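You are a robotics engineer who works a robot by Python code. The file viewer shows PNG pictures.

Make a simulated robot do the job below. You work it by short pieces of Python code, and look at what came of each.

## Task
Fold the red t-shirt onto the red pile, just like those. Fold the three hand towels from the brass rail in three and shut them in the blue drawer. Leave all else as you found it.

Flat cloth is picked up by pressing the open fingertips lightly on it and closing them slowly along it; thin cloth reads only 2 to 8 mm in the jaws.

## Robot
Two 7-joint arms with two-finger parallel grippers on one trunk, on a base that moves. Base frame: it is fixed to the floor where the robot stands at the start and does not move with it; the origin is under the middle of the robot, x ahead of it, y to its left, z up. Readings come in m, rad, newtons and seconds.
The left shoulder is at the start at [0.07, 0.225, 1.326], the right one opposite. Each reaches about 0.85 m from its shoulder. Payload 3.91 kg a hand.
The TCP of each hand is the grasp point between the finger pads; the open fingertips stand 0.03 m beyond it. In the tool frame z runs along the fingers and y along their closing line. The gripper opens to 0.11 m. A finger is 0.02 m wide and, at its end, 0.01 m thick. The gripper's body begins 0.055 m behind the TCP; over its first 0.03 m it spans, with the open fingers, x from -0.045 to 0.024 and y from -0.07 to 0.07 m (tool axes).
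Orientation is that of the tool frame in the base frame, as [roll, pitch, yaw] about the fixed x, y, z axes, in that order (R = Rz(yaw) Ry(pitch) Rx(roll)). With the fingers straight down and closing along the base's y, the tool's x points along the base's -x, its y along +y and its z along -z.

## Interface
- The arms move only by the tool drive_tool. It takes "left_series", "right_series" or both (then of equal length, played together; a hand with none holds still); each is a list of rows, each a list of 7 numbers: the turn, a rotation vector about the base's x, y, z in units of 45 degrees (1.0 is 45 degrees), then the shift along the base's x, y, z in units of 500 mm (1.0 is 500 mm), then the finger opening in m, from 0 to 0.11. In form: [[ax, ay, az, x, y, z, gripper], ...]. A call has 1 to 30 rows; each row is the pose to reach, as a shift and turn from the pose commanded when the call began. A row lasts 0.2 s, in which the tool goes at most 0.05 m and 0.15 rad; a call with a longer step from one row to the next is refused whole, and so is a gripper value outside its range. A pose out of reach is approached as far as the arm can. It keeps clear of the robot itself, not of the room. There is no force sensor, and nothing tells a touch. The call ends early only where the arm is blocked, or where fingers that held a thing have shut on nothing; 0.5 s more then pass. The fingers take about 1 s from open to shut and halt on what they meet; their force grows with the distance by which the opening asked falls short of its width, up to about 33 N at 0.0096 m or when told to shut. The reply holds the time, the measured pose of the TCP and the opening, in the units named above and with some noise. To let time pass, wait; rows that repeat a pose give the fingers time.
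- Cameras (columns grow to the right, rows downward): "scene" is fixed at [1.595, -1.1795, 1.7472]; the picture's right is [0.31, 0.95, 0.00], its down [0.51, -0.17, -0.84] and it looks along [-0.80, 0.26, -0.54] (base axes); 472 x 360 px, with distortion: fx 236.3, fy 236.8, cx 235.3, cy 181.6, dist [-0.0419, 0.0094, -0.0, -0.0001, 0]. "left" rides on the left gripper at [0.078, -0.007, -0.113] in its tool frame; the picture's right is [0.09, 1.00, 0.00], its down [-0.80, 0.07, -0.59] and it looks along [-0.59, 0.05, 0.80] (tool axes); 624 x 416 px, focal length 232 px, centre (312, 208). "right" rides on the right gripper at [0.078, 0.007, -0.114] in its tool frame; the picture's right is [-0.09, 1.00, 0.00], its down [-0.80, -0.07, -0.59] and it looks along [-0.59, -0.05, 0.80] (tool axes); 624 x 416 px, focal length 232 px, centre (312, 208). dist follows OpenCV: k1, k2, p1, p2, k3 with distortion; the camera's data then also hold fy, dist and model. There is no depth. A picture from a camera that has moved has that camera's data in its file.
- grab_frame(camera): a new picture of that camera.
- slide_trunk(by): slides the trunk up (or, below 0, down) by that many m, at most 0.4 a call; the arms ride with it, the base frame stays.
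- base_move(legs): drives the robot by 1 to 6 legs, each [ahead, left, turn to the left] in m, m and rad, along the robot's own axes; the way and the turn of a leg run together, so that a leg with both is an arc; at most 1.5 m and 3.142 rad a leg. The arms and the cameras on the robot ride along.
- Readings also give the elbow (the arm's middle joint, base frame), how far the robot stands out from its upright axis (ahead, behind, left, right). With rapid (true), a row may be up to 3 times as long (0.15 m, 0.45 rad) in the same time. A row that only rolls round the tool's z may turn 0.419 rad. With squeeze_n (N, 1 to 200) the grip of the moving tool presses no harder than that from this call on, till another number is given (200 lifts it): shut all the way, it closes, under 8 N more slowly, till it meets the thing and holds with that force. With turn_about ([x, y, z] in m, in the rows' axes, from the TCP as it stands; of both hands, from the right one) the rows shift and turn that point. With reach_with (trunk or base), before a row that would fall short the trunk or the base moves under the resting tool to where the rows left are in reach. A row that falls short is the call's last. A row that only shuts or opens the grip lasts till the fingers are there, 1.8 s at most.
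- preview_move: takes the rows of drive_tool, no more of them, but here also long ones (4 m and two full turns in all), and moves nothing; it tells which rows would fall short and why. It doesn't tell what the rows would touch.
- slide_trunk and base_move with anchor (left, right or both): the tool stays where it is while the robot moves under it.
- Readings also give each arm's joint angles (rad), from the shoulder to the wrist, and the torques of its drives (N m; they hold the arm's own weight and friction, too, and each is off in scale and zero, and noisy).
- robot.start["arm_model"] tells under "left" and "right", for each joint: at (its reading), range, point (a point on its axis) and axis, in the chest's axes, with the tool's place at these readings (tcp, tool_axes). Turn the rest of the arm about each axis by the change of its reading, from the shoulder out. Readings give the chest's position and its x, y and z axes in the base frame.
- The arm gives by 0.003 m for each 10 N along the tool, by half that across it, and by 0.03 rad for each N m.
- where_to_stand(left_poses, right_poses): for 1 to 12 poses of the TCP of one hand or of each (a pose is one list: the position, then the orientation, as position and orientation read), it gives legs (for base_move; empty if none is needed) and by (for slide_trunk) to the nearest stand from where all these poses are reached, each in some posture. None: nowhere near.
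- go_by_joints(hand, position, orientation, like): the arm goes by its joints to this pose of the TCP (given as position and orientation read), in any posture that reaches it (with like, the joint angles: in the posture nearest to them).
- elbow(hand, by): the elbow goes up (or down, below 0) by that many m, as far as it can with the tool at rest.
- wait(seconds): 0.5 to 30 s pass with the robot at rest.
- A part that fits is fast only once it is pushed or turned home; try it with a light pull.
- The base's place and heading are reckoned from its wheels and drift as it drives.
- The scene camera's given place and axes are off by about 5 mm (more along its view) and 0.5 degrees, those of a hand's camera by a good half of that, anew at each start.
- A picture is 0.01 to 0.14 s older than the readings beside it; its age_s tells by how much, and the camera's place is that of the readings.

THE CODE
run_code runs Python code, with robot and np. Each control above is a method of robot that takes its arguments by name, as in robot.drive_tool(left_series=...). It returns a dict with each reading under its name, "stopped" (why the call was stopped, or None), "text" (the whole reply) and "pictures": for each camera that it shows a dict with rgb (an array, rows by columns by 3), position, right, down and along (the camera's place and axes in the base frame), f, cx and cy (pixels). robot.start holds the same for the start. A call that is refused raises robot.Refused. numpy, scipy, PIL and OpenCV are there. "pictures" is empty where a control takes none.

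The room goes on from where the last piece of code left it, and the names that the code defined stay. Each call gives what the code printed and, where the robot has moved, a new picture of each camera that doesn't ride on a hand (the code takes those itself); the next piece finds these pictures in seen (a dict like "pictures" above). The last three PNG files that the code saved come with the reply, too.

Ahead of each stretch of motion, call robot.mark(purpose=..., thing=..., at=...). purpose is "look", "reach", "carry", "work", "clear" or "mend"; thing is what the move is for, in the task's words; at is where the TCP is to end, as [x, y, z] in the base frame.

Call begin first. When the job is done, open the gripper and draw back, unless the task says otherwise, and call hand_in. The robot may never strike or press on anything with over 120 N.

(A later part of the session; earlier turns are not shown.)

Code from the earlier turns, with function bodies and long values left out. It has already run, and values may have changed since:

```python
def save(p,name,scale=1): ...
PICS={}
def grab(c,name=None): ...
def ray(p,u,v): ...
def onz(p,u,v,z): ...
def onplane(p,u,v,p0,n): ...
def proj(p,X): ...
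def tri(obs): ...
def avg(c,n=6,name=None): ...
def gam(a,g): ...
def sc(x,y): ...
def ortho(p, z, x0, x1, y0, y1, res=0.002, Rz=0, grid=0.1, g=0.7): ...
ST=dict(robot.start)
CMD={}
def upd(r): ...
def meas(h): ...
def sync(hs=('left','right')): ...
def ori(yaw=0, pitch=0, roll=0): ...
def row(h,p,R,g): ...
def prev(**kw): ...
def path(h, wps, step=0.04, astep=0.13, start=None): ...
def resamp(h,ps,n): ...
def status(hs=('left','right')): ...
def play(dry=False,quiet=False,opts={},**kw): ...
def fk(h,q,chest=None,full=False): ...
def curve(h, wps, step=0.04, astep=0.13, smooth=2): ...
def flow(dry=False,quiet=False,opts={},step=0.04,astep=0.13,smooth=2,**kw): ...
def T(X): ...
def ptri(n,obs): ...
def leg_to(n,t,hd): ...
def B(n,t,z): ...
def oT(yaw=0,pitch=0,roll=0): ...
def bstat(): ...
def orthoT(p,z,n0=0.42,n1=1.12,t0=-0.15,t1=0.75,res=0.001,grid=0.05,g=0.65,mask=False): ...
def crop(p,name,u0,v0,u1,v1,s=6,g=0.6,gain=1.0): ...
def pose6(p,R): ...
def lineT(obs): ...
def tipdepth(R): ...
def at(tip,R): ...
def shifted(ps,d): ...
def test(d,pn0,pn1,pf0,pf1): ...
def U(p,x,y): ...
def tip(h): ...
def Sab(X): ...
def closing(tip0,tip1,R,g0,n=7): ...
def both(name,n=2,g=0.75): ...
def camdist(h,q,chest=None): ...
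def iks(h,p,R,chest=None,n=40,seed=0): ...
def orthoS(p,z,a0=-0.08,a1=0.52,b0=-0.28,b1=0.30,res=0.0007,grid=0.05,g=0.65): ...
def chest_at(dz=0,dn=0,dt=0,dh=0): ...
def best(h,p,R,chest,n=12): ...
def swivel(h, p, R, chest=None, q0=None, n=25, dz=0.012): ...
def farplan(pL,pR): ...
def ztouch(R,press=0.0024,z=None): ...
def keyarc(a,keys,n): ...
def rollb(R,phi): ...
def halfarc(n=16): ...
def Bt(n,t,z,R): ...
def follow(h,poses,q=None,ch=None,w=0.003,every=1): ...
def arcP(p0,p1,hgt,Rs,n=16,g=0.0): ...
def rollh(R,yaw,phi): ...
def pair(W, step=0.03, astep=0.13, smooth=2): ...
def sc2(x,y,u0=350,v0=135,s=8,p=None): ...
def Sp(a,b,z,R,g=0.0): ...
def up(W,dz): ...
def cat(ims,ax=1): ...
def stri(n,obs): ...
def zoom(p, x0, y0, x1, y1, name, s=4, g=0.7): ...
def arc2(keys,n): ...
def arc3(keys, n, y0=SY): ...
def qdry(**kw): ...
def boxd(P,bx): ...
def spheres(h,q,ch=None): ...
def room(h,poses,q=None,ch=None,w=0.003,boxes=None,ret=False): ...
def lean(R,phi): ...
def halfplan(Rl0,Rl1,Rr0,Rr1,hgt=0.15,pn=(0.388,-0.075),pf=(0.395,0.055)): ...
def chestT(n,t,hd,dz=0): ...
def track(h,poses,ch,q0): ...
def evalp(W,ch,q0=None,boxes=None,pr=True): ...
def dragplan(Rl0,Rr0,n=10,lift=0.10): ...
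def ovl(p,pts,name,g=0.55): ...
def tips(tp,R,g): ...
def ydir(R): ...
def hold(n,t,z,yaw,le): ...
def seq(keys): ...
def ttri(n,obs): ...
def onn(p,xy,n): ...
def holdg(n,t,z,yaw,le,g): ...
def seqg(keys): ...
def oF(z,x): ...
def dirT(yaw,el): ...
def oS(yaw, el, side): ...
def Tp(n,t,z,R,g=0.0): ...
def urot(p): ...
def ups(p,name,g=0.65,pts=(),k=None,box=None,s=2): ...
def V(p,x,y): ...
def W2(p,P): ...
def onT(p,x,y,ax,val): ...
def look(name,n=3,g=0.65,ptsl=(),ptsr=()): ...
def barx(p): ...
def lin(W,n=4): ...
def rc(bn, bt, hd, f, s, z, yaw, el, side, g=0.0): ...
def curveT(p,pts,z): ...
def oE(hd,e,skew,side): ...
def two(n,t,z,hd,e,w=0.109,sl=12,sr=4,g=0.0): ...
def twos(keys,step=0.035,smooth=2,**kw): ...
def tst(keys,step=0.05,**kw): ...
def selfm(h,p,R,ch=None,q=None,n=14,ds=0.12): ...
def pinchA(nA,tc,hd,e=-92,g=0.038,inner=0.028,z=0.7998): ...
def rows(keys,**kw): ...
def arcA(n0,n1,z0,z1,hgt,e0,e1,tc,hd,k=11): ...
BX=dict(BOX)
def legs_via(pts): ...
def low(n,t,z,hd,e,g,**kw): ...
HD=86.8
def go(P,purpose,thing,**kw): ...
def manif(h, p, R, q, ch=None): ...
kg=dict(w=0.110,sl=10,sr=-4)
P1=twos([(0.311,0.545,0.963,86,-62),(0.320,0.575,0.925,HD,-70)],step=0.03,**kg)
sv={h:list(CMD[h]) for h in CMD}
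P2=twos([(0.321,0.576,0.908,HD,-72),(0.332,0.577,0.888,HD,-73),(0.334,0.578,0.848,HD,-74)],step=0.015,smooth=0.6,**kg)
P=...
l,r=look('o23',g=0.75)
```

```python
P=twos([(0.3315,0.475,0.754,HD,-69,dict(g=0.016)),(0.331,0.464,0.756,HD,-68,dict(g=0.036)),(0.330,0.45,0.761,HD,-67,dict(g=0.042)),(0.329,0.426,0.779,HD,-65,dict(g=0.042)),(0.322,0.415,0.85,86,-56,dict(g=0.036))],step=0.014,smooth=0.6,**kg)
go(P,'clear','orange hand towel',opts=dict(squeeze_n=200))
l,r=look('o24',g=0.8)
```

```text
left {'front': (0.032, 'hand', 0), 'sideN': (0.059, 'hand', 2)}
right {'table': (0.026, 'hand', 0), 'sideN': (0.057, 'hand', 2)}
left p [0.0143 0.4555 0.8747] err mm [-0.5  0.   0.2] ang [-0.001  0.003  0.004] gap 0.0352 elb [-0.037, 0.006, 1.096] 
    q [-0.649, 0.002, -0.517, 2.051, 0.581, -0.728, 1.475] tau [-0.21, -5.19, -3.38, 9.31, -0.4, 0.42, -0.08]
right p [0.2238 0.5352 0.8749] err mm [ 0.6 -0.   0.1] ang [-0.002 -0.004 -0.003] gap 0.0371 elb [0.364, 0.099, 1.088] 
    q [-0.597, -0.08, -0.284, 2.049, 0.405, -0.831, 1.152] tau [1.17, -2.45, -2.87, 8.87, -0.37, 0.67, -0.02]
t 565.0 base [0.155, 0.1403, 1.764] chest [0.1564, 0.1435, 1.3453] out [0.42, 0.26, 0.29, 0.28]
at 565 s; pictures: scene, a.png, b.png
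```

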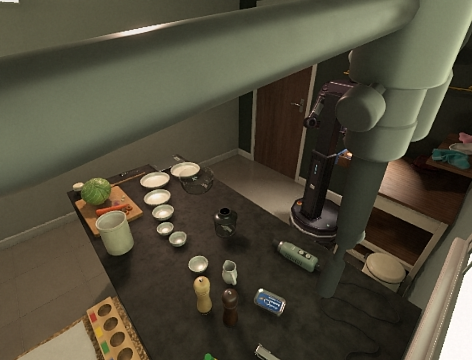

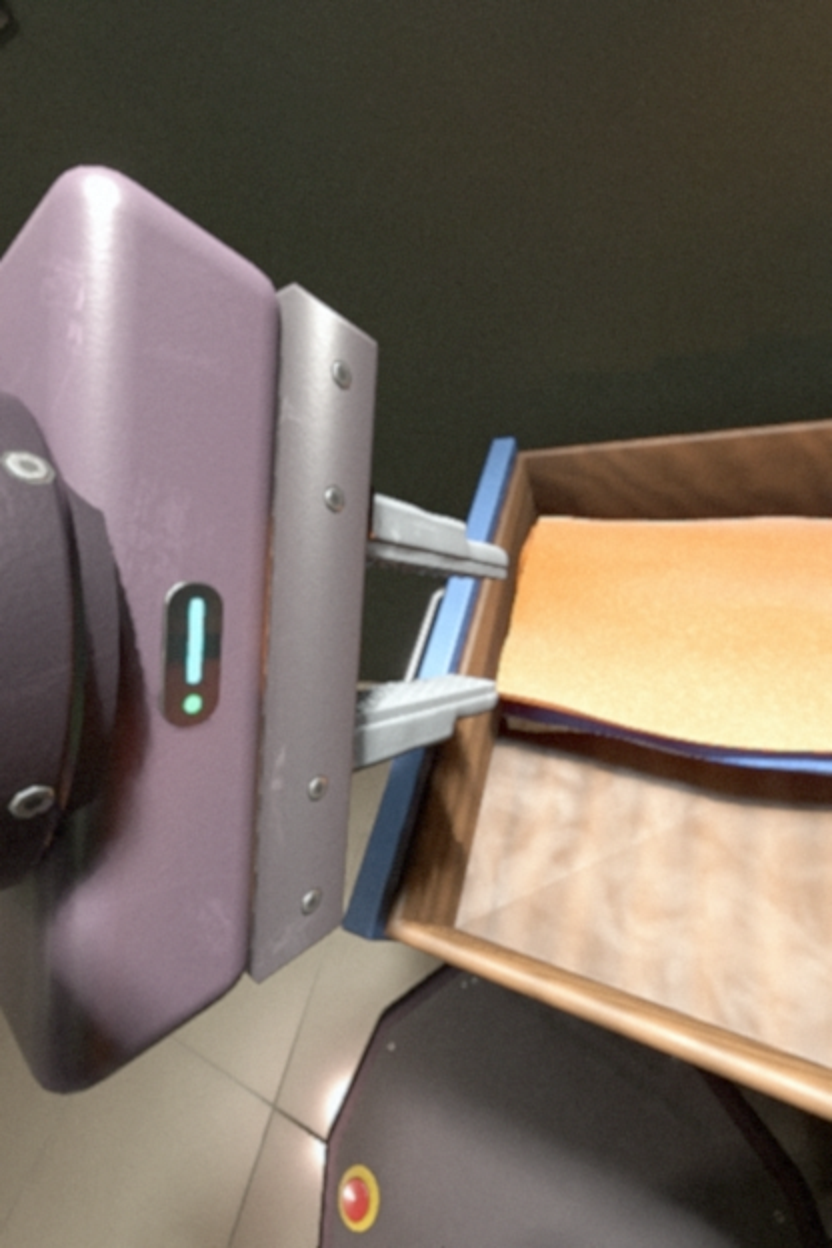

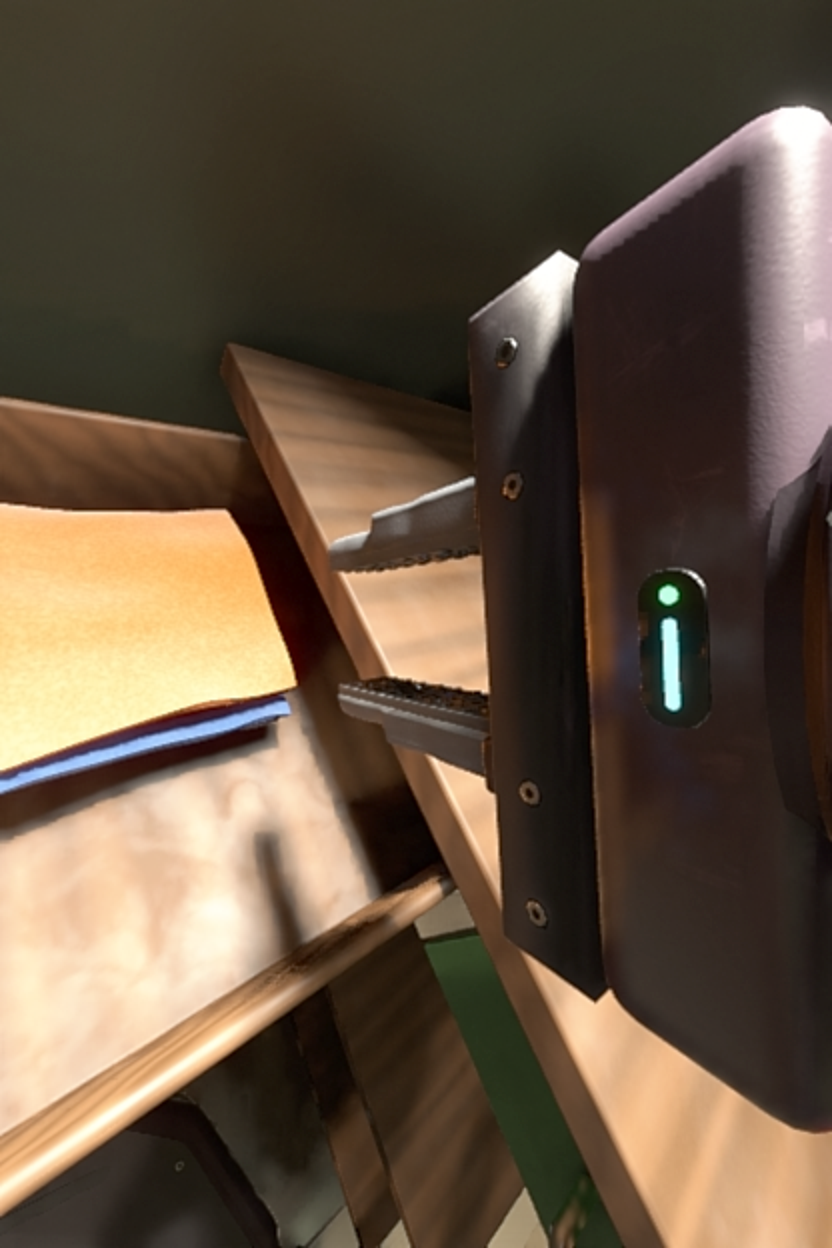

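```python
l3,r3=PICS['Lo23'],PICS['Ro23']
ttri('far L',[V(l3,807,468),V(l,539,519)]); ttri('far R',[V(r3,427,516),V(r,226,511)])
print('near L',onT(l,497,696,'n',0.185),'near R',onT(r,297,686,'n',0.462))
l21,l22=PICS['Lo21'],PICS['Lo22']
print('handle',onT(l21,497,758,'z',0.722),onT(l21,473,882,'z',0.722),onT(l22,330,355,'z',0.722),onT(l22,497,383,'z',0.722))
print('front outer',onT(l21,453,1115,'z',0.776),onT(l21,524,742,'z',0.776),onT(l3,84,156,'z',0.776),onT(l3,935,392,'z',0.776))
print('green top corner',onT(r,426,940,'z',0.776))
ttri('green corner',[V(r,426,940),V(PICS['Ro21'],428,1030)])
print('table',onT(r,229,344,'z',0.8),onT(r,390,672,'z',0.8),onT(r,668,1245,'z',0.8))
def hpts(p,R):
    P=[]
    for x in(-0.01,0.01):
        for y in(-0.012,0.012): P+=[('fing',(x,y,z)) for z in np.linspace(0.03,-0.055,9)]
    for x in np.linspace(-0.045,0.024,4):
        for y in np.linspace(-0.07,0.07,8): P+=[('body',(x,y,-0.055)),('body',(x,y,-0.085)),('body',(x*1.1,y*1.15,-0.11))]
    P+=[('cam',(0.078+a,b,-0.118+c)) for a in(-0.025,0.025) for b in(-0.025,0.025) for c in(-0.02,0.02)]
    return [(k,T(p+R.apply(v))) for k,v in P]
def hclear(pose,boxes):
    pts=hpts(pose[0],pose[1]); return {k:min((round(float(boxd(x,bx)),3),nm) for nm,x in pts) for k,bx in boxes.items()}
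FB={'top':((0.477,-0.1,0.778),(1.08,0.69,0.80)),'panel':((0.512,0.3,0.665),(0.53,0.65,0.776))}
ch=chestT(0.1998,0.0616,76.1,ST['chest position'][2]-1.3255)
for yaw,el in [(40,-45),(30,-35),(20,-25),(45,-30),(10,-20),(30,-50)]:
    R=oS(yaw,el,-1); 
    W={'left':[Tp(0.21,0.42,0.85,oE(86,-56,10,-1)),Tp(0.10,0.44,0.82,R),Tp(0.10,0.48,0.715,R),Tp(0.3,0.47,0.715,R),Tp(0.485,0.46,0.715,R)]}
    print(yaw,el,hclear(W['left'][-1],FB)); Q=evalp(W,ch,boxes={'wall':BX['wall']}); print('    ',Q['left'][2].round(2),Q['left'][-1].round(2))
```

```text
far L [0.2   0.583 0.74 ] [[-0.1, 0.1], [0.1, -0.0]]
far R [0.477 0.584 0.724] [[-0.6, -0.3], [0.4, 0.1]]
near L [0.185  0.4564 0.7147] near R [0.462  0.4326 0.7405]
handle [0.1278 0.5321 0.722 ] [0.1254 0.4341 0.722 ] [0.1251 0.4326 0.722 ] [0.1267 0.5313 0.722 ]
front outer [0.1504 0.321  0.776 ] [0.1601 0.529  0.776 ] [0.1589 0.3278 0.776 ] [0.1694 0.6271 0.776 ]
green top corner [0.4487 0.2988 0.776 ]
green corner [0.503 0.277 0.68 ] [[0.2, -0.3], [-0.2, 0.3]]
table [0.4886 0.6658 0.8   ] [0.4777 0.4037 0.8   ] [0.4676 0.1924 0.8   ]
40 -45 {'top': (0.006, 'body'), 'panel': (0.014, 'fing')}
   left err 0.0001 @ 4 cam 0.11 {}
     [-0.37  0.54 -0.3   1.47 -0.34 -0.08  1.77] [ 0.15 -0.25 -0.81  0.78  0.2  -0.27  1.63]
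30 -35 {'top': (0.016, 'body'), 'panel': (0.016, 'fing')}
   left err 0.0001 @ 1 cam 0.11 {}
     [-0.25  0.64 -0.45  1.29 -0.37  0.28  1.74] [ 0.15 -0.19 -0.74  0.74 -0.02 -0.02  1.52]
20 -25 {'top': (0.032, 'body'), 'panel': (0.019, 'fing')}
   left err 0.0001 @ 4 cam 0.11 {}
     [-0.03  0.68 -0.7   1.01 -0.41  0.67  1.7 ] [ 0.3  -0.16 -0.87  0.49 -0.16  0.33  1.6 ]
45 -30 {'top': (0.001, 'cam'), 'panel': (0.016, 'fing')}
   left err 0.0002 @ 4 cam 0.11 {}
     [-0.38  0.52 -0.4   1.32 -0.11  0.31  1.81] [ 0.1  -0.35 -0.62  0.57  0.22  0.21  1.49]
10 -20 {'top': (0.044, 'body'), 'panel': (0.021, 'fing')}
   left err 0.0057 @ 4 cam 0.11 {}
     [ 0.22  0.65 -1.02  0.75 -0.43  0.97  1.68] [ 0.48 -0.26 -1.29  0.13 -0.03  0.67  1.97]
30 -50 {'top': (0.007, 'body'), 'panel': (0.014, 'fing')}
   left err 0.0001 @ 1 cam 0.11 {}
     [-0.28  0.6  -0.33  1.45 -0.51 -0.14  1.75] [ 0.23 -0.18 -0.87  0.81 -0.01 -0.4   1.67]
at 565 s; pictures: none, as the robot has not moved
```

```python
ax=np.array([np.cos(np.radians(-3.0)),np.sin(np.radians(-3.0))]); bar=(np.sin(np.radians(-3.0)),-np.cos(np.radians(-3.0)),0)
RH=oF(dirT(20,-23),bar); zt=np.array(dirT(20,-23))
def hp(s,depth,g):  # s: drawer travel; depth: tip beyond the bar along the fingers
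    c=np.r_[np.array([0.1262,0.472])+ax*s,0.7215]+zt*depth; return Tp(*c,RH,g)
W={'left':[Tp(0.15,0.425,0.86,oS(62,-50,-1),0.036),Tp(0.075,0.44,0.80,oS(35,-34,-1),0.036),hp(0,-0.045,0.036),hp(0,-0.025,0.036)],
   'right':[Tp(0.455,0.37,0.885,oE(80,-56,-4,1),0.05),Tp(0.485,0.30,0.92,oE(70,-56,-4,1),0.07),Tp(0.50,0.255,0.94,oE(62,-56,-4,1),0.08),Tp(0.50,0.25,0.942,oE(61,-56,-4,1),0.08)]}
P=pair(W,step=0.035,smooth=1.3); print(len(P['left']),qdry(**P))
OB={'panel':((0.150,0.32,0.665),(0.18,0.635,0.776)),'bar':((0.121,0.43,0.717),(0.16,0.535,0.727))}
print([ (hclear(x,OB)['panel'][0],hclear(x,OB)['bar'][0]) for x in P['left']])
push=[hp(s,0.011,0.0) for s in np.linspace(0,0.36,7)]
print(hclear(push[-1],FB))
Wall={'left':P['left']+push,'right':P['right']+[P['right'][-1]]*7}
Q=evalp(Wall,ch,boxes={k:BX[k] for k in ('wall','table','pile','shelf')}); print(Q['left'][len(P['left'])-1].round(2),Q['left'][-1].round(2),Q['right'][-1].round(2))
print(qdry(**Wall))
```

```text
12 right hand would fall short: row 11, 12 (row 11: the arm would meet the robot's body; short by 0.013 m and 0.035 rad; the last pose is in reach with the trunk moved by 0.05 m; with reach_with the robot looks for a place from which the rows are in reach)
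[(0.069, 0.121), (0.072, 0.122), (0.072, 0.121), (0.064, 0.112), (0.058, 0.1), (0.058, 0.088), (0.066, 0.079), (0.066, 0.071), (0.061, 0.058), (0.057, 0.045), (0.052, 0.034), (0.038, 0.016)]
{'top': (0.022, 'body'), 'panel': (0.009, 'fing')}
   left err 0.0001 @ 18 cam 0.11 {'table': (0.033, 'hand', 18)}
   right err 0.0065 @ 11 cam 0.11 {}
   arms (np.float64(0.061), 'cam', 'cam', 0)
[-0.15  0.64 -0.49  1.09 -0.57  0.63  1.39] [ 0.33 -0.23 -0.75  0.36 -0.23  0.41  1.3 ] [-0.67  0.72 -0.84  2.48  1.44 -0.84  1.47]
left hand would fall short: row 19 (row 19: the arm would meet the robot's body; short by 0.025 m and 0.0 rad; the last pose is in reach with the trunk moved by -0.05 m; with reach_with the robot looks for a place from which the rows are in reach)
right hand would fall short: row 11, 12, 13, 14, 15, 16, 17, 18, 19 (row 11: the arm would meet the robot's body; short by 0.013 m and 0.035 rad; the last pose is in reach with the trunk moved by 0.05 m; with reach_with the robot looks for a place from which the rows are in reach)
at 565 s; pictures: scene
```

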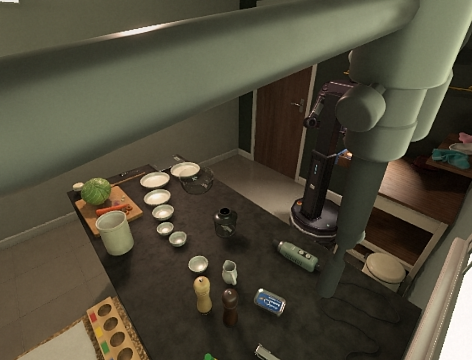

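```python
WR=[Tp(0.46,0.385,0.88,oE(80,-56,-4,1),0.05),Tp(0.52,0.335,0.91,oE(68,-56,-4,1),0.07),Tp(0.56,0.29,0.925,oE(57,-56,-4,1),0.08),Tp(0.565,0.283,0.927,oE(55,-56,-4,1),0.08)]
for yaw,el in [(24,-23),(28,-23),(26,-28),(32,-22),(30,-28)]:
    RH=oF(dirT(yaw,el),bar); zt=np.array(dirT(yaw,el))
    W={'left':[Tp(0.15,0.425,0.86,oS(64,-50,-1),0.036),Tp(0.078,0.435,0.80,oS(40,-34,-1),0.036),hp(0,-0.045,0.036),hp(0,-0.025,0.036)],'right':WR}
    P=pair(W,step=0.035,smooth=1.3)
    push=[hp(s,0.009,0.0) for s in np.linspace(0,0.362,10)]
    Wall={'left':P['left']+push,'right':P['right']+[P['right'][-1]]*10}
    print(yaw,el,hclear(push[-1],FB),qdry(**Wall)[:300])
```

```text
24 -23 {'top': (0.018, 'body'), 'panel': (0.008, 'fing')} left hand would fall short: row 21 (row 21: the arm would meet the robot's body; short by 0.028 m and 0.0 rad; the last pose is in reach with the trunk moved by -0.05 m; with reach_with the robot looks for a place from which the rows are in reach)
28 -23 {'top': (0.014, 'body'), 'panel': (0.008, 'fing')} left hand would fall short: row 21 (row 21: the arm would meet the robot's body; short by 0.02 m and 0.0 rad; the last pose is in reach with the trunk moved by -0.05 m; with reach_with the robot looks for a place from which the rows are in reach)
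26 -28 {'top': (0.013, 'body'), 'panel': (0.008, 'fing')} left hand would fall short: row 21 (row 21: the arm would meet the robot's body; short by 0.01 m and 0.0 rad; the last pose is in reach with the trunk moved by -0.05 m; with reach_with the robot looks for a place from which the rows are in reach)
32 -22 {'top': (0.011, 'body'), 'panel': (0.008, 'fing')} left hand would fall short: row 21 (row 21: the arm would meet the robot's body; short by 0.03 m and 0.0 rad; the last pose is in reach with the trunk moved by -0.05 m; with reach_with the robot looks for a place from which the rows are in reach)
30 -28 {'top': (0.01, 'body'), 'panel': (0.007, 'fing')} left hand would fall short: row 21 (row 21: the arm would meet the robot's body; short by 0.01 m and 0.0 rad; the last pose is in reach with the trunk moved by -0.05 m; with reach_with the robot looks for a place from which the rows are in reach)
at 565 s; pictures: scene
```

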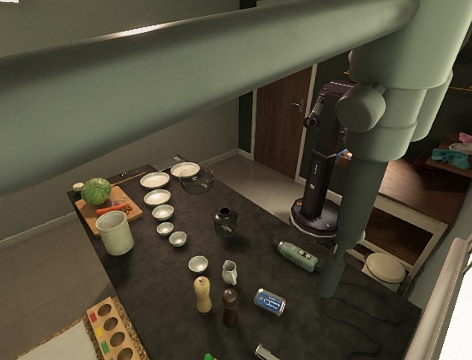

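```python
RH=oF(dirT(20,-23),bar); zt=np.array(dirT(20,-23))
pre=hp(0,-0.045,0.036); pre=(pre[0]+np.array([0,0,0.07]),pre[1],pre[2])
W={'left':[Tp(0.155,0.425,0.865,oS(64,-50,-1),0.036),Tp(0.095,0.44,0.845,oS(36,-33,-1),0.036),pre],
   'right':[Tp(0.465,0.385,0.895,oE(80,-56,-4,1),0.055),Tp(0.535,0.335,0.94,oE(66,-56,-4,1),0.08),Tp(0.575,0.295,0.965,oE(56,-56,-4,1),0.09)]}
P=pair(W,step=0.035,smooth=1.3); print(len(P['left']),[hclear(x,OB)['panel'][0] for x in P['left']])
go(P,'reach','blue drawer')
robot.mark(purpose='reach',thing='blue drawer',at=[float(x) for x in hp(0,-0.045,0.036)[0]])
r=robot.slide_trunk(by=-0.07); upd(r); sync(); print(r['stopped']); bstat()
l,r=look('e0',g=0.7)
```

```text
11 [0.071, 0.076, 0.079, 0.076, 0.073, 0.074, 0.076, 0.076, 0.073, 0.069, 0.068]
left {}
right {}
left p [-0.1336  0.4328  0.8202] err mm [ 0.3  0.5 -0.6] ang [-0.002 -0.003  0.002] gap 0.0352 elb [-0.268, 0.057, 1.141] 
    q [-0.436, 0.782, -0.255, 1.504, -0.548, 0.515, 1.536] tau [2.46, 8.53, 5.23, 6.97, 0.34, 0.65, -0.12]
right p [0.3907 0.4947 0.9886] err mm [-1.1  0.5 -1.2] ang [-0.004 -0.003 -0.002] gap 0.0901 elb [0.525, 0.096, 1.145] 
    q [-0.817, 0.456, -0.227, 2.513, 0.894, -1.103, 1.55] tau [-1.32, 1.01, 2.62, 8.56, 0.05, 0.75, -0.05]
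t 568.8 base [0.155, 0.1403, 1.764] chest [0.1555, 0.1433, 1.3447] out [0.37, 0.26, 0.51, 0.42]
None
base T [0.1998 0.0616 0.    ] 76.06975506107722
left T [0.0628 0.4486 0.7513] elbow T [-0.2197  0.1653  1.072 ]
right T [0.5637 0.2837 0.9189] elbow T [ 0.5146 -0.134   1.075 ]
at 570 s; pictures: scene, a.png, b.png
```

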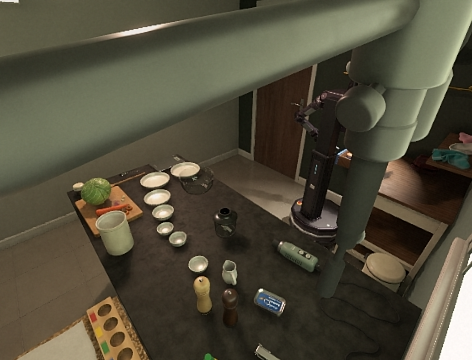

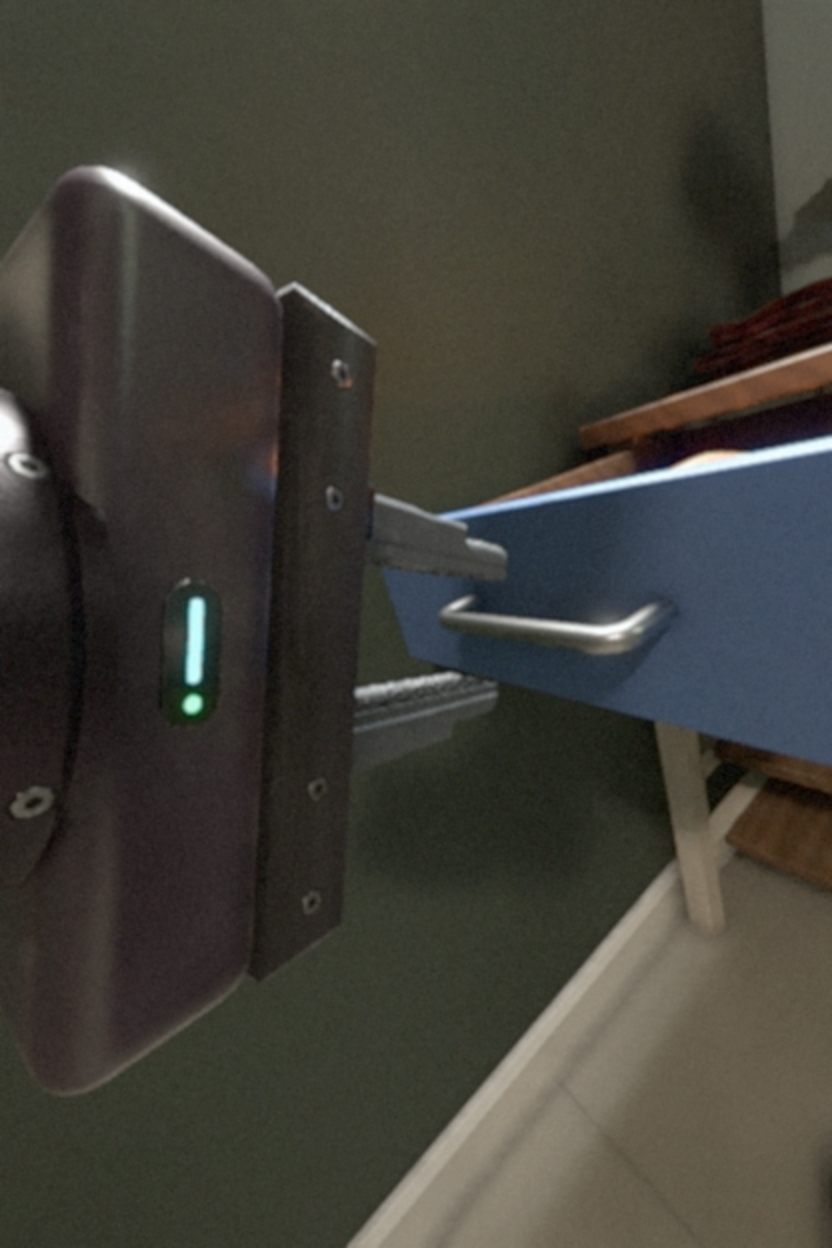

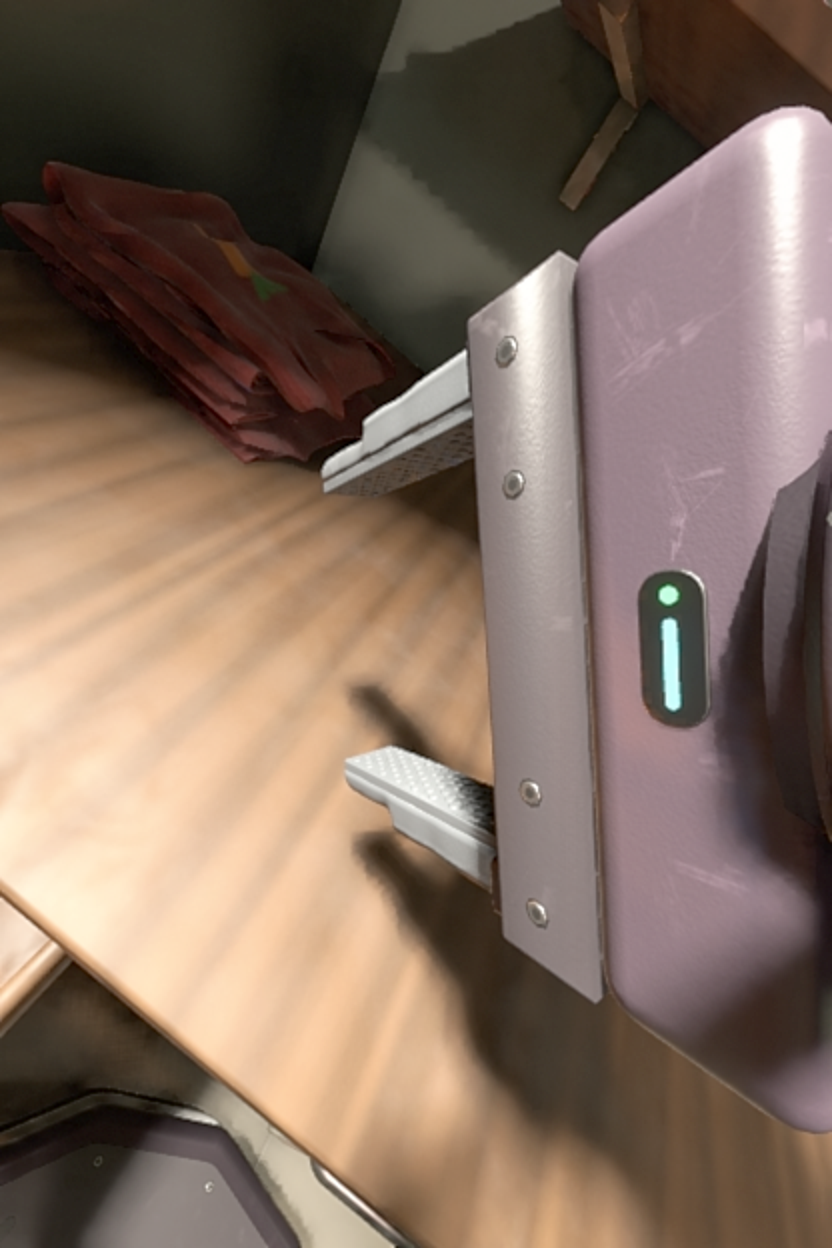

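```python
a=ttri('handle far',[V(l,447,617),V(l21,497,757),V(l22,499,385)]); b=ttri('handle near',[V(l,607,640),V(l21,473,884),V(l22,328,355)])
print(onT(l,520,628,'n',0.1262))
P={'left':path('left',[hp(0,0.010,0.036)],step=0.02)}
push=[hp(s,0.010,0.0) for s in np.linspace(0,0.362,10)]
print(qdry(left=P['left']+push))
ch=chestT(0.1998,0.0616,76.1,ST['chest position'][2]-1.3255)
evalp({'left':push,'right':[tuple(CMD['right'])]*10},ch,boxes={k:BX[k] for k in ('wall','table','pile','shelf')});
```

```text
handle far [0.128 0.532 0.722] [[-0.2, 1.5], [0.4, -0.4], [0.4, -0.3]]
handle near [0.125 0.433 0.721] [[-0.8, -2.8], [-0.1, 0.5], [-1.6, -0.1]]
[0.1262 0.4775 0.7206]
every row is in reach
   left err 0.0 @ 0 cam 0.11 {'table': (0.031, 'hand', 9)}
   right err 0.0036 @ 0 cam 0.11 {}
   arms (np.float64(0.189), 'hand', 'cam', 9)
at 570 s; pictures: scene
```

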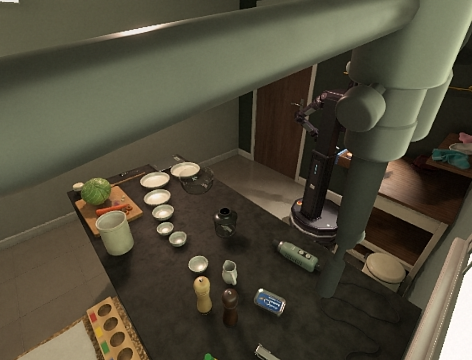

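```python
try:
    status()
except Exception as e: print(e)
l,r=look('pre',1,1) if False else (None,None)
from PIL import Image
p=robot.grab_frame(camera='left')['pictures']['left']
Image.fromarray(p['rgb']).resize((1248,832)).save('a.png')
p2=robot.grab_frame(camera='scene')['pictures']['scene']
Image.fromarray(p2['rgb']).resize((1416,1080)).save('b.png')
print(hp(0,0.010,0.036))
```

```text
left p [-0.1327  0.4331  0.7513] err mm [0. 0. 0.] ang [0. 0. 0.] gap 0.0352 elb [-0.269, 0.057, 1.072] 
    q [-0.436, 0.787, -0.264, 1.508, -0.539, 0.515, 1.543] tau [2.57, 8.48, 4.78, 6.11, 0.18, 0.76, -0.11]
right p [0.391  0.4953 0.9189] err mm [0. 0. 0.] ang [0. 0. 0.] gap 0.0901 elb [0.523, 0.096, 1.075] 
    q [-0.815, 0.449, -0.227, 2.512, 0.892, -1.103, 1.546] tau [-1.59, 1.41, 2.83, 8.5, 0.12, 0.83, -0.01]
t 570.2 base [0.155, 0.1403, 1.764] chest [0.1558, 0.1433, 1.2755] out [0.37, 0.26, 0.51, 0.42]
(array([-0.0981,  0.4681,  0.7293]), Rotation.from_matrix(array([[ 0.6524, -0.3883,  0.6509],
                            [-0.7428, -0.1569,  0.6509],
                            [-0.1506, -0.9081, -0.3907]])), 0.036)
at 570 s; pictures: a.png, b.png
```

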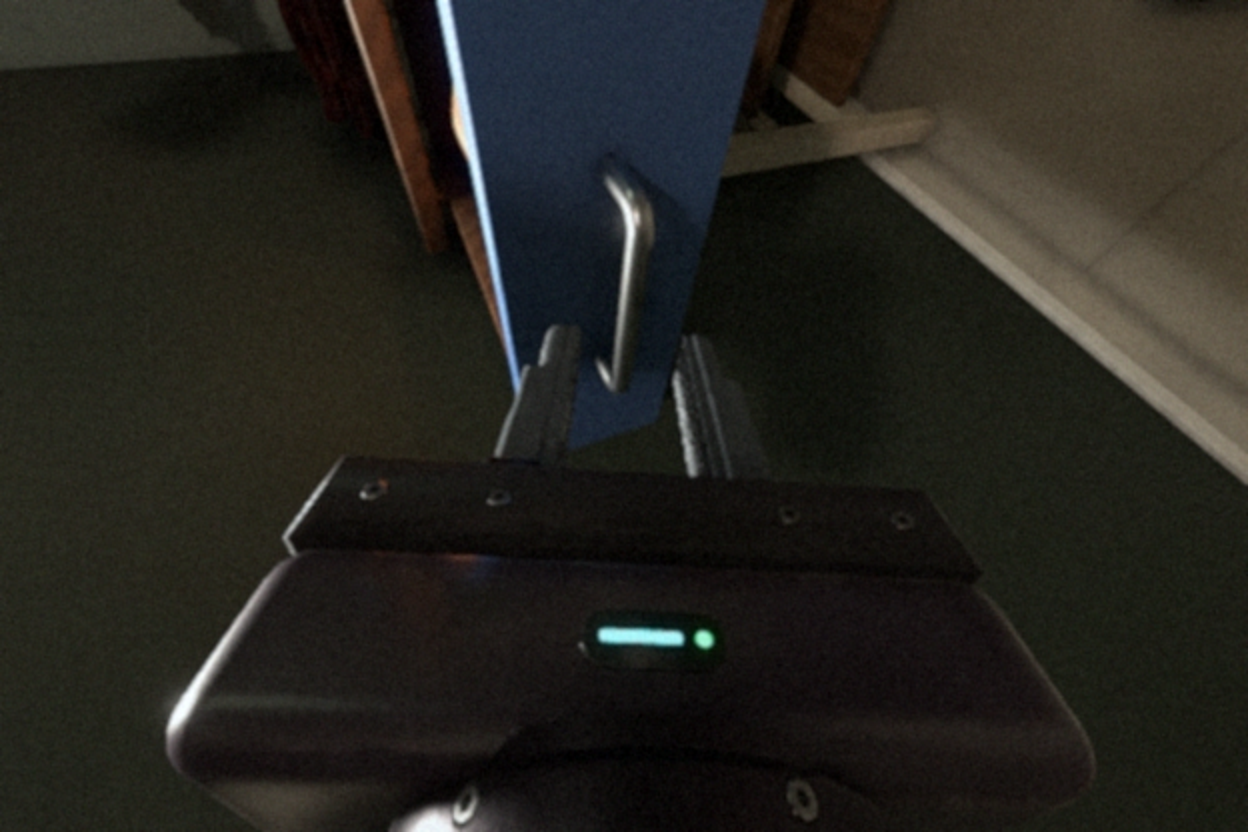

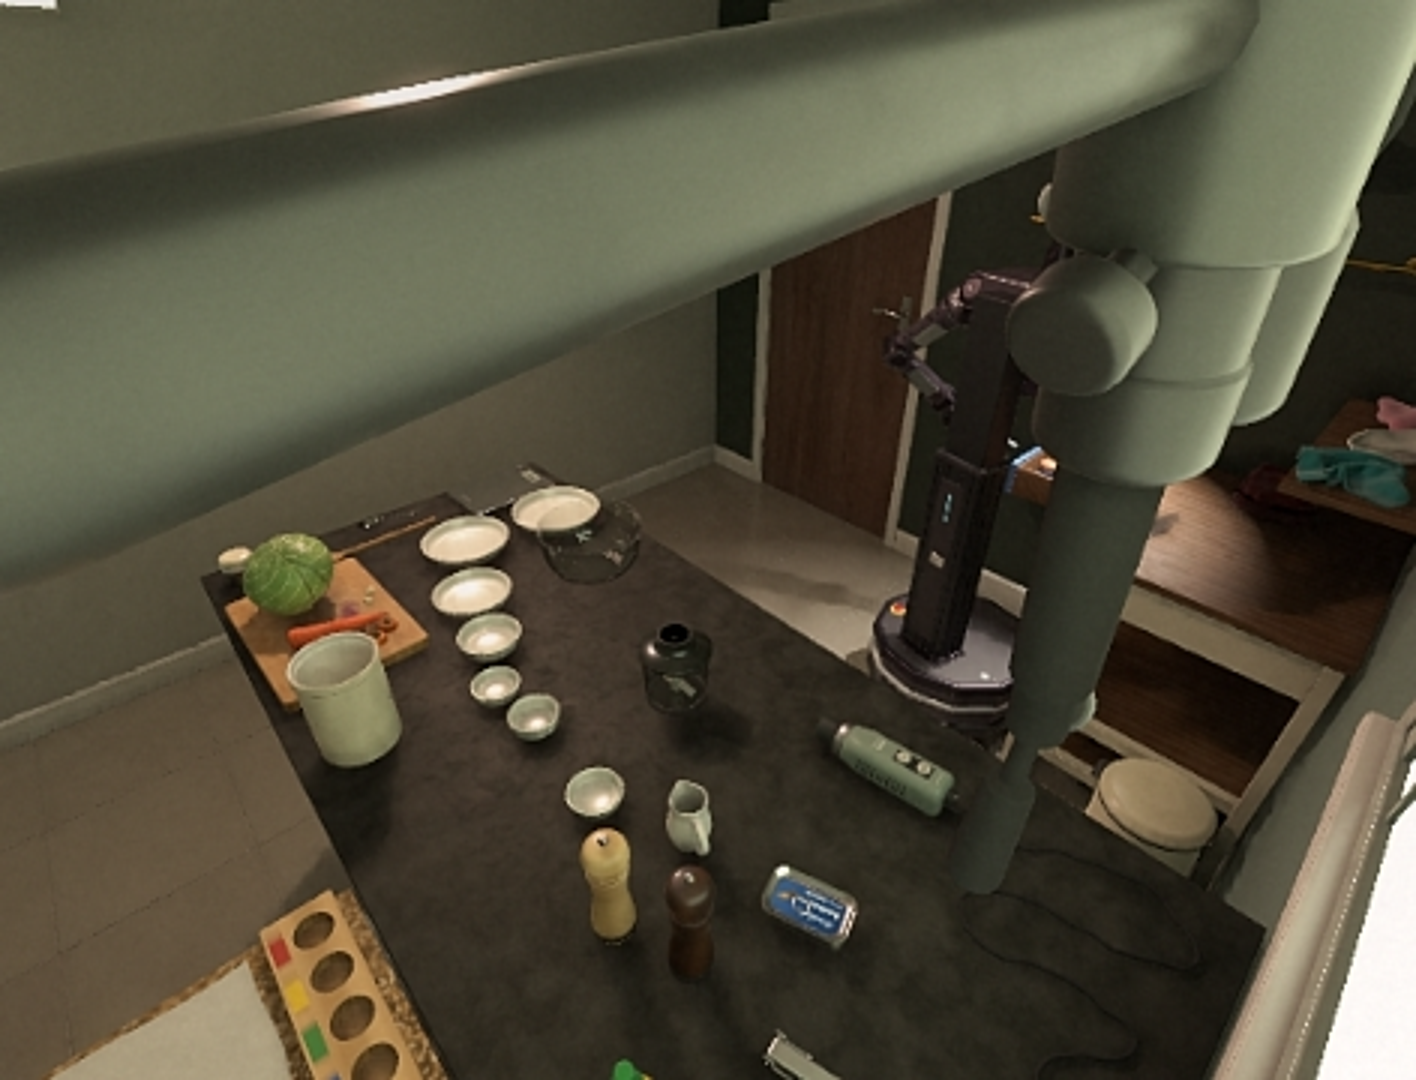

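```python
P={'left':path('left',[hp(0,0.010,0.036)],step=0.02)}
go(P,'reach','blue drawer')
play(left=[hp(0,0.010,0.0)])
p=robot.grab_frame(camera='left')['pictures']['left']
Image.fromarray(p['rgb']).resize((1248,832)).save('a.png')
```

```text
left {'front': (0.066, 'hand', 2)}
left p [-0.0999  0.4674  0.7284] err mm [-1.8 -0.7 -0.9] ang [0.002 0.004 0.002] gap 0.0352 elb [-0.249, 0.086, 1.043] 
    q [-0.286, 0.684, -0.367, 1.405, -0.545, 0.45, 1.497] tau [3.48, 7.17, 4.24, 6.83, 0.15, 0.83, -0.13]
t 572.0 base [0.155, 0.1403, 1.764] chest [0.1558, 0.1435, 1.2755] out [0.39, 0.26, 0.48, 0.42]
left p [-0.099   0.4681  0.7296] err mm [-0.9  0.   0.3] ang [-0.002 -0.002  0.004] gap 0.0098 elb [-0.249, 0.086, 1.043] 
    q [-0.286, 0.682, -0.365, 1.408, -0.546, 0.447, 1.504] tau [2.65, 7.5, 4.38, 5.96, 0.32, 0.22, -0.2]
t 572.9 base [0.155, 0.1403, 1.764] chest [0.1561, 0.1434, 1.2755] out [0.39, 0.26, 0.48, 0.42]
at 573 s; pictures: scene, a.png
```

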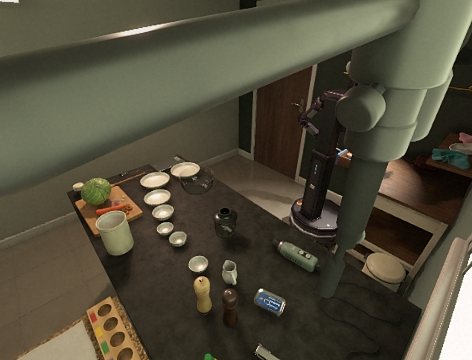

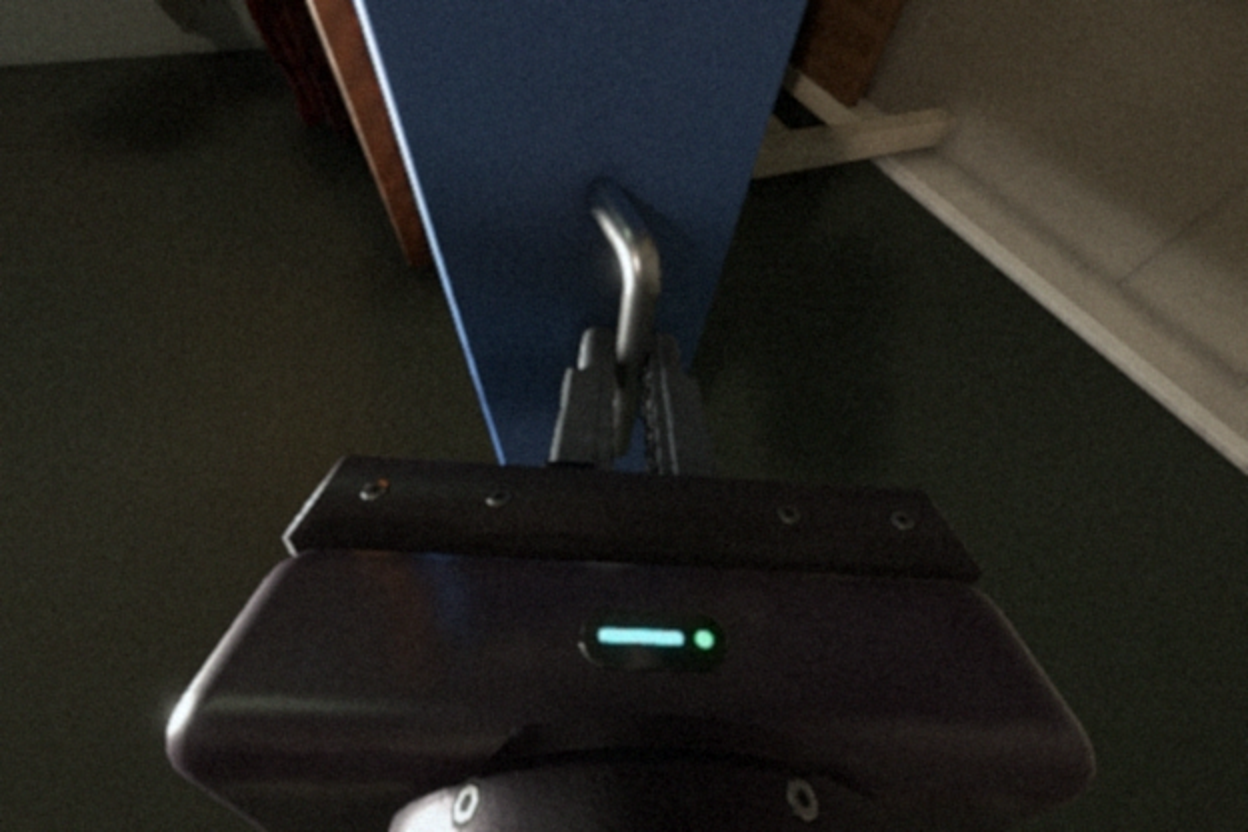

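```python
N=18
ss=0.335*(0.5-0.5*np.cos(np.pi*np.arange(1,N+1)/N))
print(np.diff(np.r_[0,ss]).max())
P={'left':[hp(s,0.010,0.0) for s in ss]}
go(P,'work','blue drawer')
pl=robot.grab_frame(camera='left')['pictures']['left']
Image.fromarray(pl['rgb']).resize((1248,832)).save('a.png')
pr=robot.grab_frame(camera='right')['pictures']['right']
Image.fromarray(pr['rgb']).resize((1248,832)).save('b.png')
```

```text
0.029086069759210853
left {'table': (0.058, 'hand', 17), 'front': (-0.036, 'hand', 7), 'sideN': (-0.014, 'cam', 17)}
left p [0.2091 0.5965 0.7296] err mm [-3.4  2.9  0.3] ang [-0.002  0.001  0.007] gap 0.0098 elb [-0.074, 0.2, 0.977] 
    q [0.047, 0.012, -0.682, 1.1, -0.278, 0.035, 1.319] tau [2.79, -10.82, -5.14, 8.36, -2.3, 0.37, -0.27]
t 576.8 base [0.155, 0.1404, 1.764] chest [0.1567, 0.1455, 1.2756] out [0.46, 0.26, 0.29, 0.42]
at 577 s; pictures: scene, a.png, b.png
```

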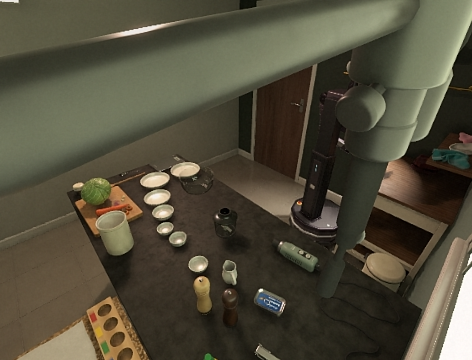

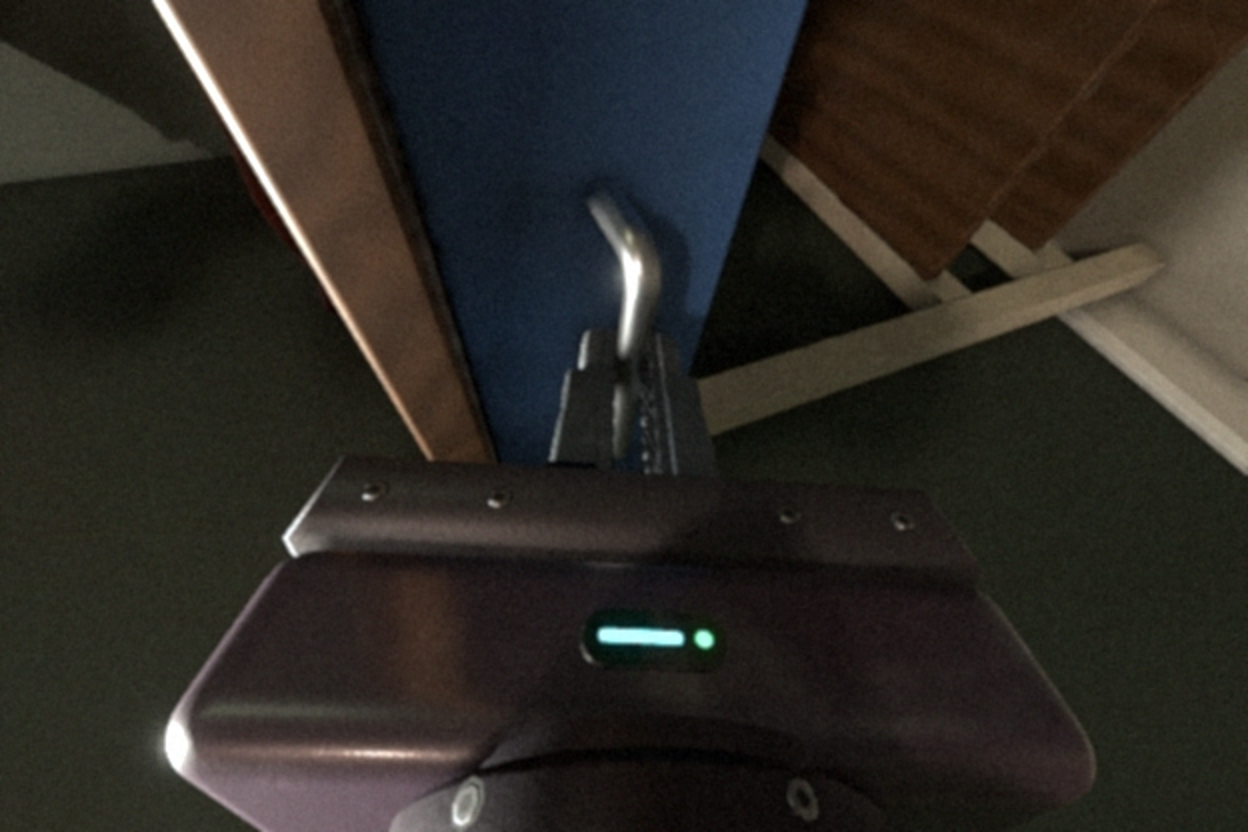

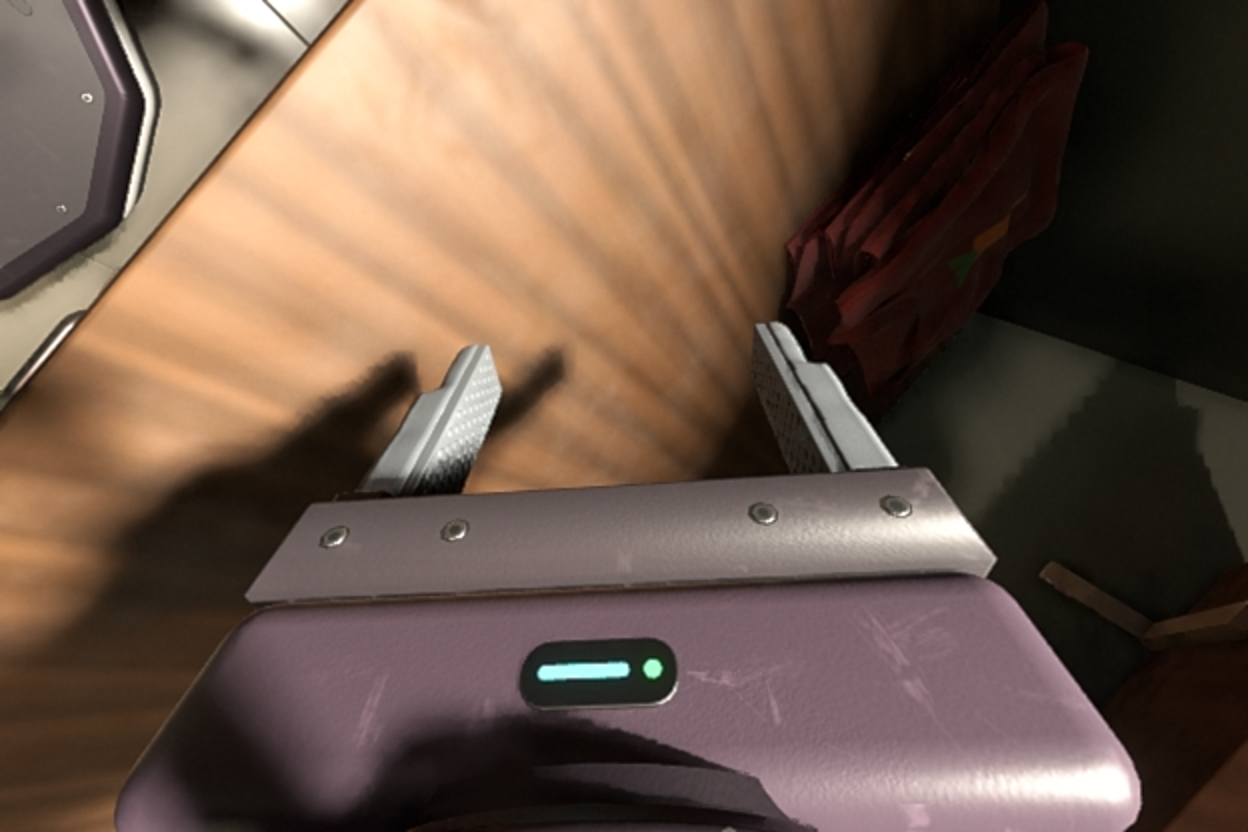

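```python
d0=hp(0.1,0.01,0)[0]-hp(0,0.01,0)[0]; d0/=np.linalg.norm(d0); lat=np.array([-d0[1],d0[0],0])
def hq(s,depth,g,l=0.0045):
    p,R,g=hp(s,depth,g); return (p+lat*l,R,g)
def errs():
    e=meas('left')[0]-CMD['left'][0]; m=meas('left')[0]-hp(0,0.01,0)[0]
    print('err along %.1f lat %.1f z %.1f | s meas %.4f'%(e@d0*1e3,e@lat*1e3,e[2]*1e3,m@d0))
errs()
robot.mark(purpose='work',thing='blue drawer',at=[float(x) for x in hq(0.356,0.01,0)[0]])
play(left=[hq(0.340,0.010,0.0,0.003),hq(0.345,0.010,0.0,0.004),hq(0.350,0.010,0.0)])
errs()
pl=robot.grab_frame(camera='left')['pictures']['left']
Image.fromarray(pl['rgb']).resize((1248,832)).save('a.png')
```

```text
err along -2.1 lat 4.0 z 0.3 | s meas 0.3329
left p [0.2234 0.6025 0.7296] err mm [-1.3 -0.9  0.3] ang [-0.002  0.001  0.007] gap 0.0098 elb [-0.064, 0.209, 0.978] 
    q [0.073, -0.03, -0.689, 1.047, -0.265, 0.037, 1.311] tau [5.99, -9.88, -1.3, 8.41, -0.38, 0.38, -0.34]
t 577.8 base [0.1551, 0.1402, 1.764] chest [0.1574, 0.1438, 1.2756] out [0.46, 0.26, 0.29, 0.42]
err along -1.5 lat -0.3 z 0.3 | s meas 0.3485
at 578 s; pictures: scene, a.png
```

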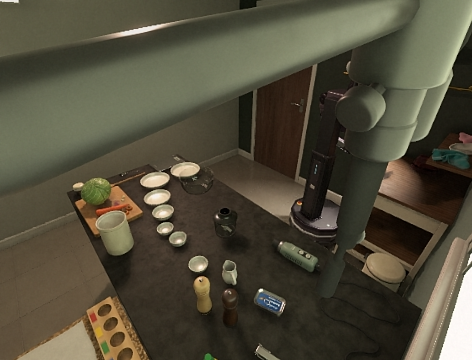

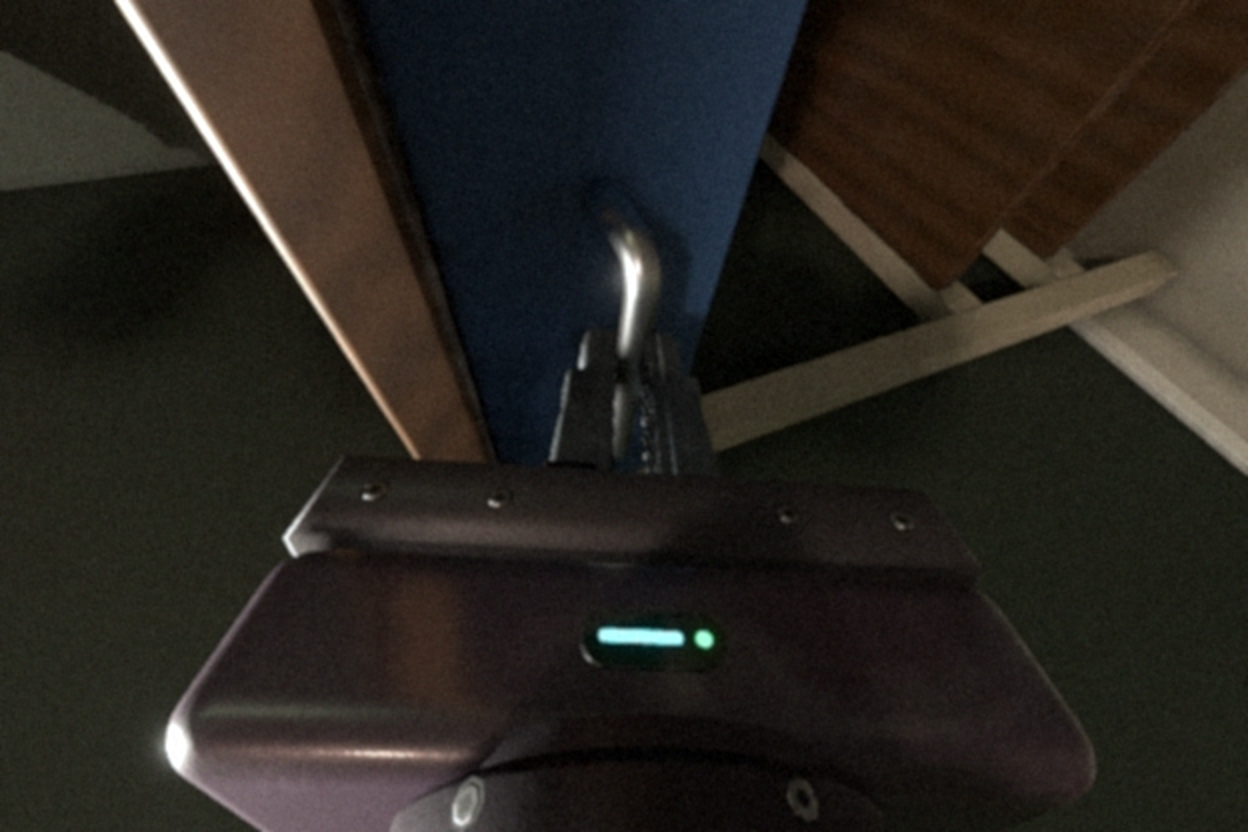

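```python
play(left=[hq(0.354,0.010,0.0),hq(0.357,0.010,0.0),hq(0.360,0.010,0.0)])
errs()
pl=robot.grab_frame(camera='left')['pictures']['left']
Image.fromarray(pl['rgb']).resize((1248,832)).save('a.png')
```

```text
left p [0.232  0.6061 0.7296] err mm [-2.  -1.   0.3] ang [-0.004 -0.001  0.007] gap 0.0098 elb [-0.057, 0.215, 0.979] 
    q [0.089, -0.054, -0.693, 1.016, -0.257, 0.038, 1.304] tau [6.19, -10.63, -2.01, 8.34, -0.94, 0.6, -0.24]
t 578.6 base [0.155, 0.1403, 1.764] chest [0.1572, 0.1438, 1.2756] out [0.47, 0.26, 0.29, 0.42]
err along -2.2 lat -0.2 z 0.3 | s meas 0.3578
at 579 s; pictures: scene, a.png
```

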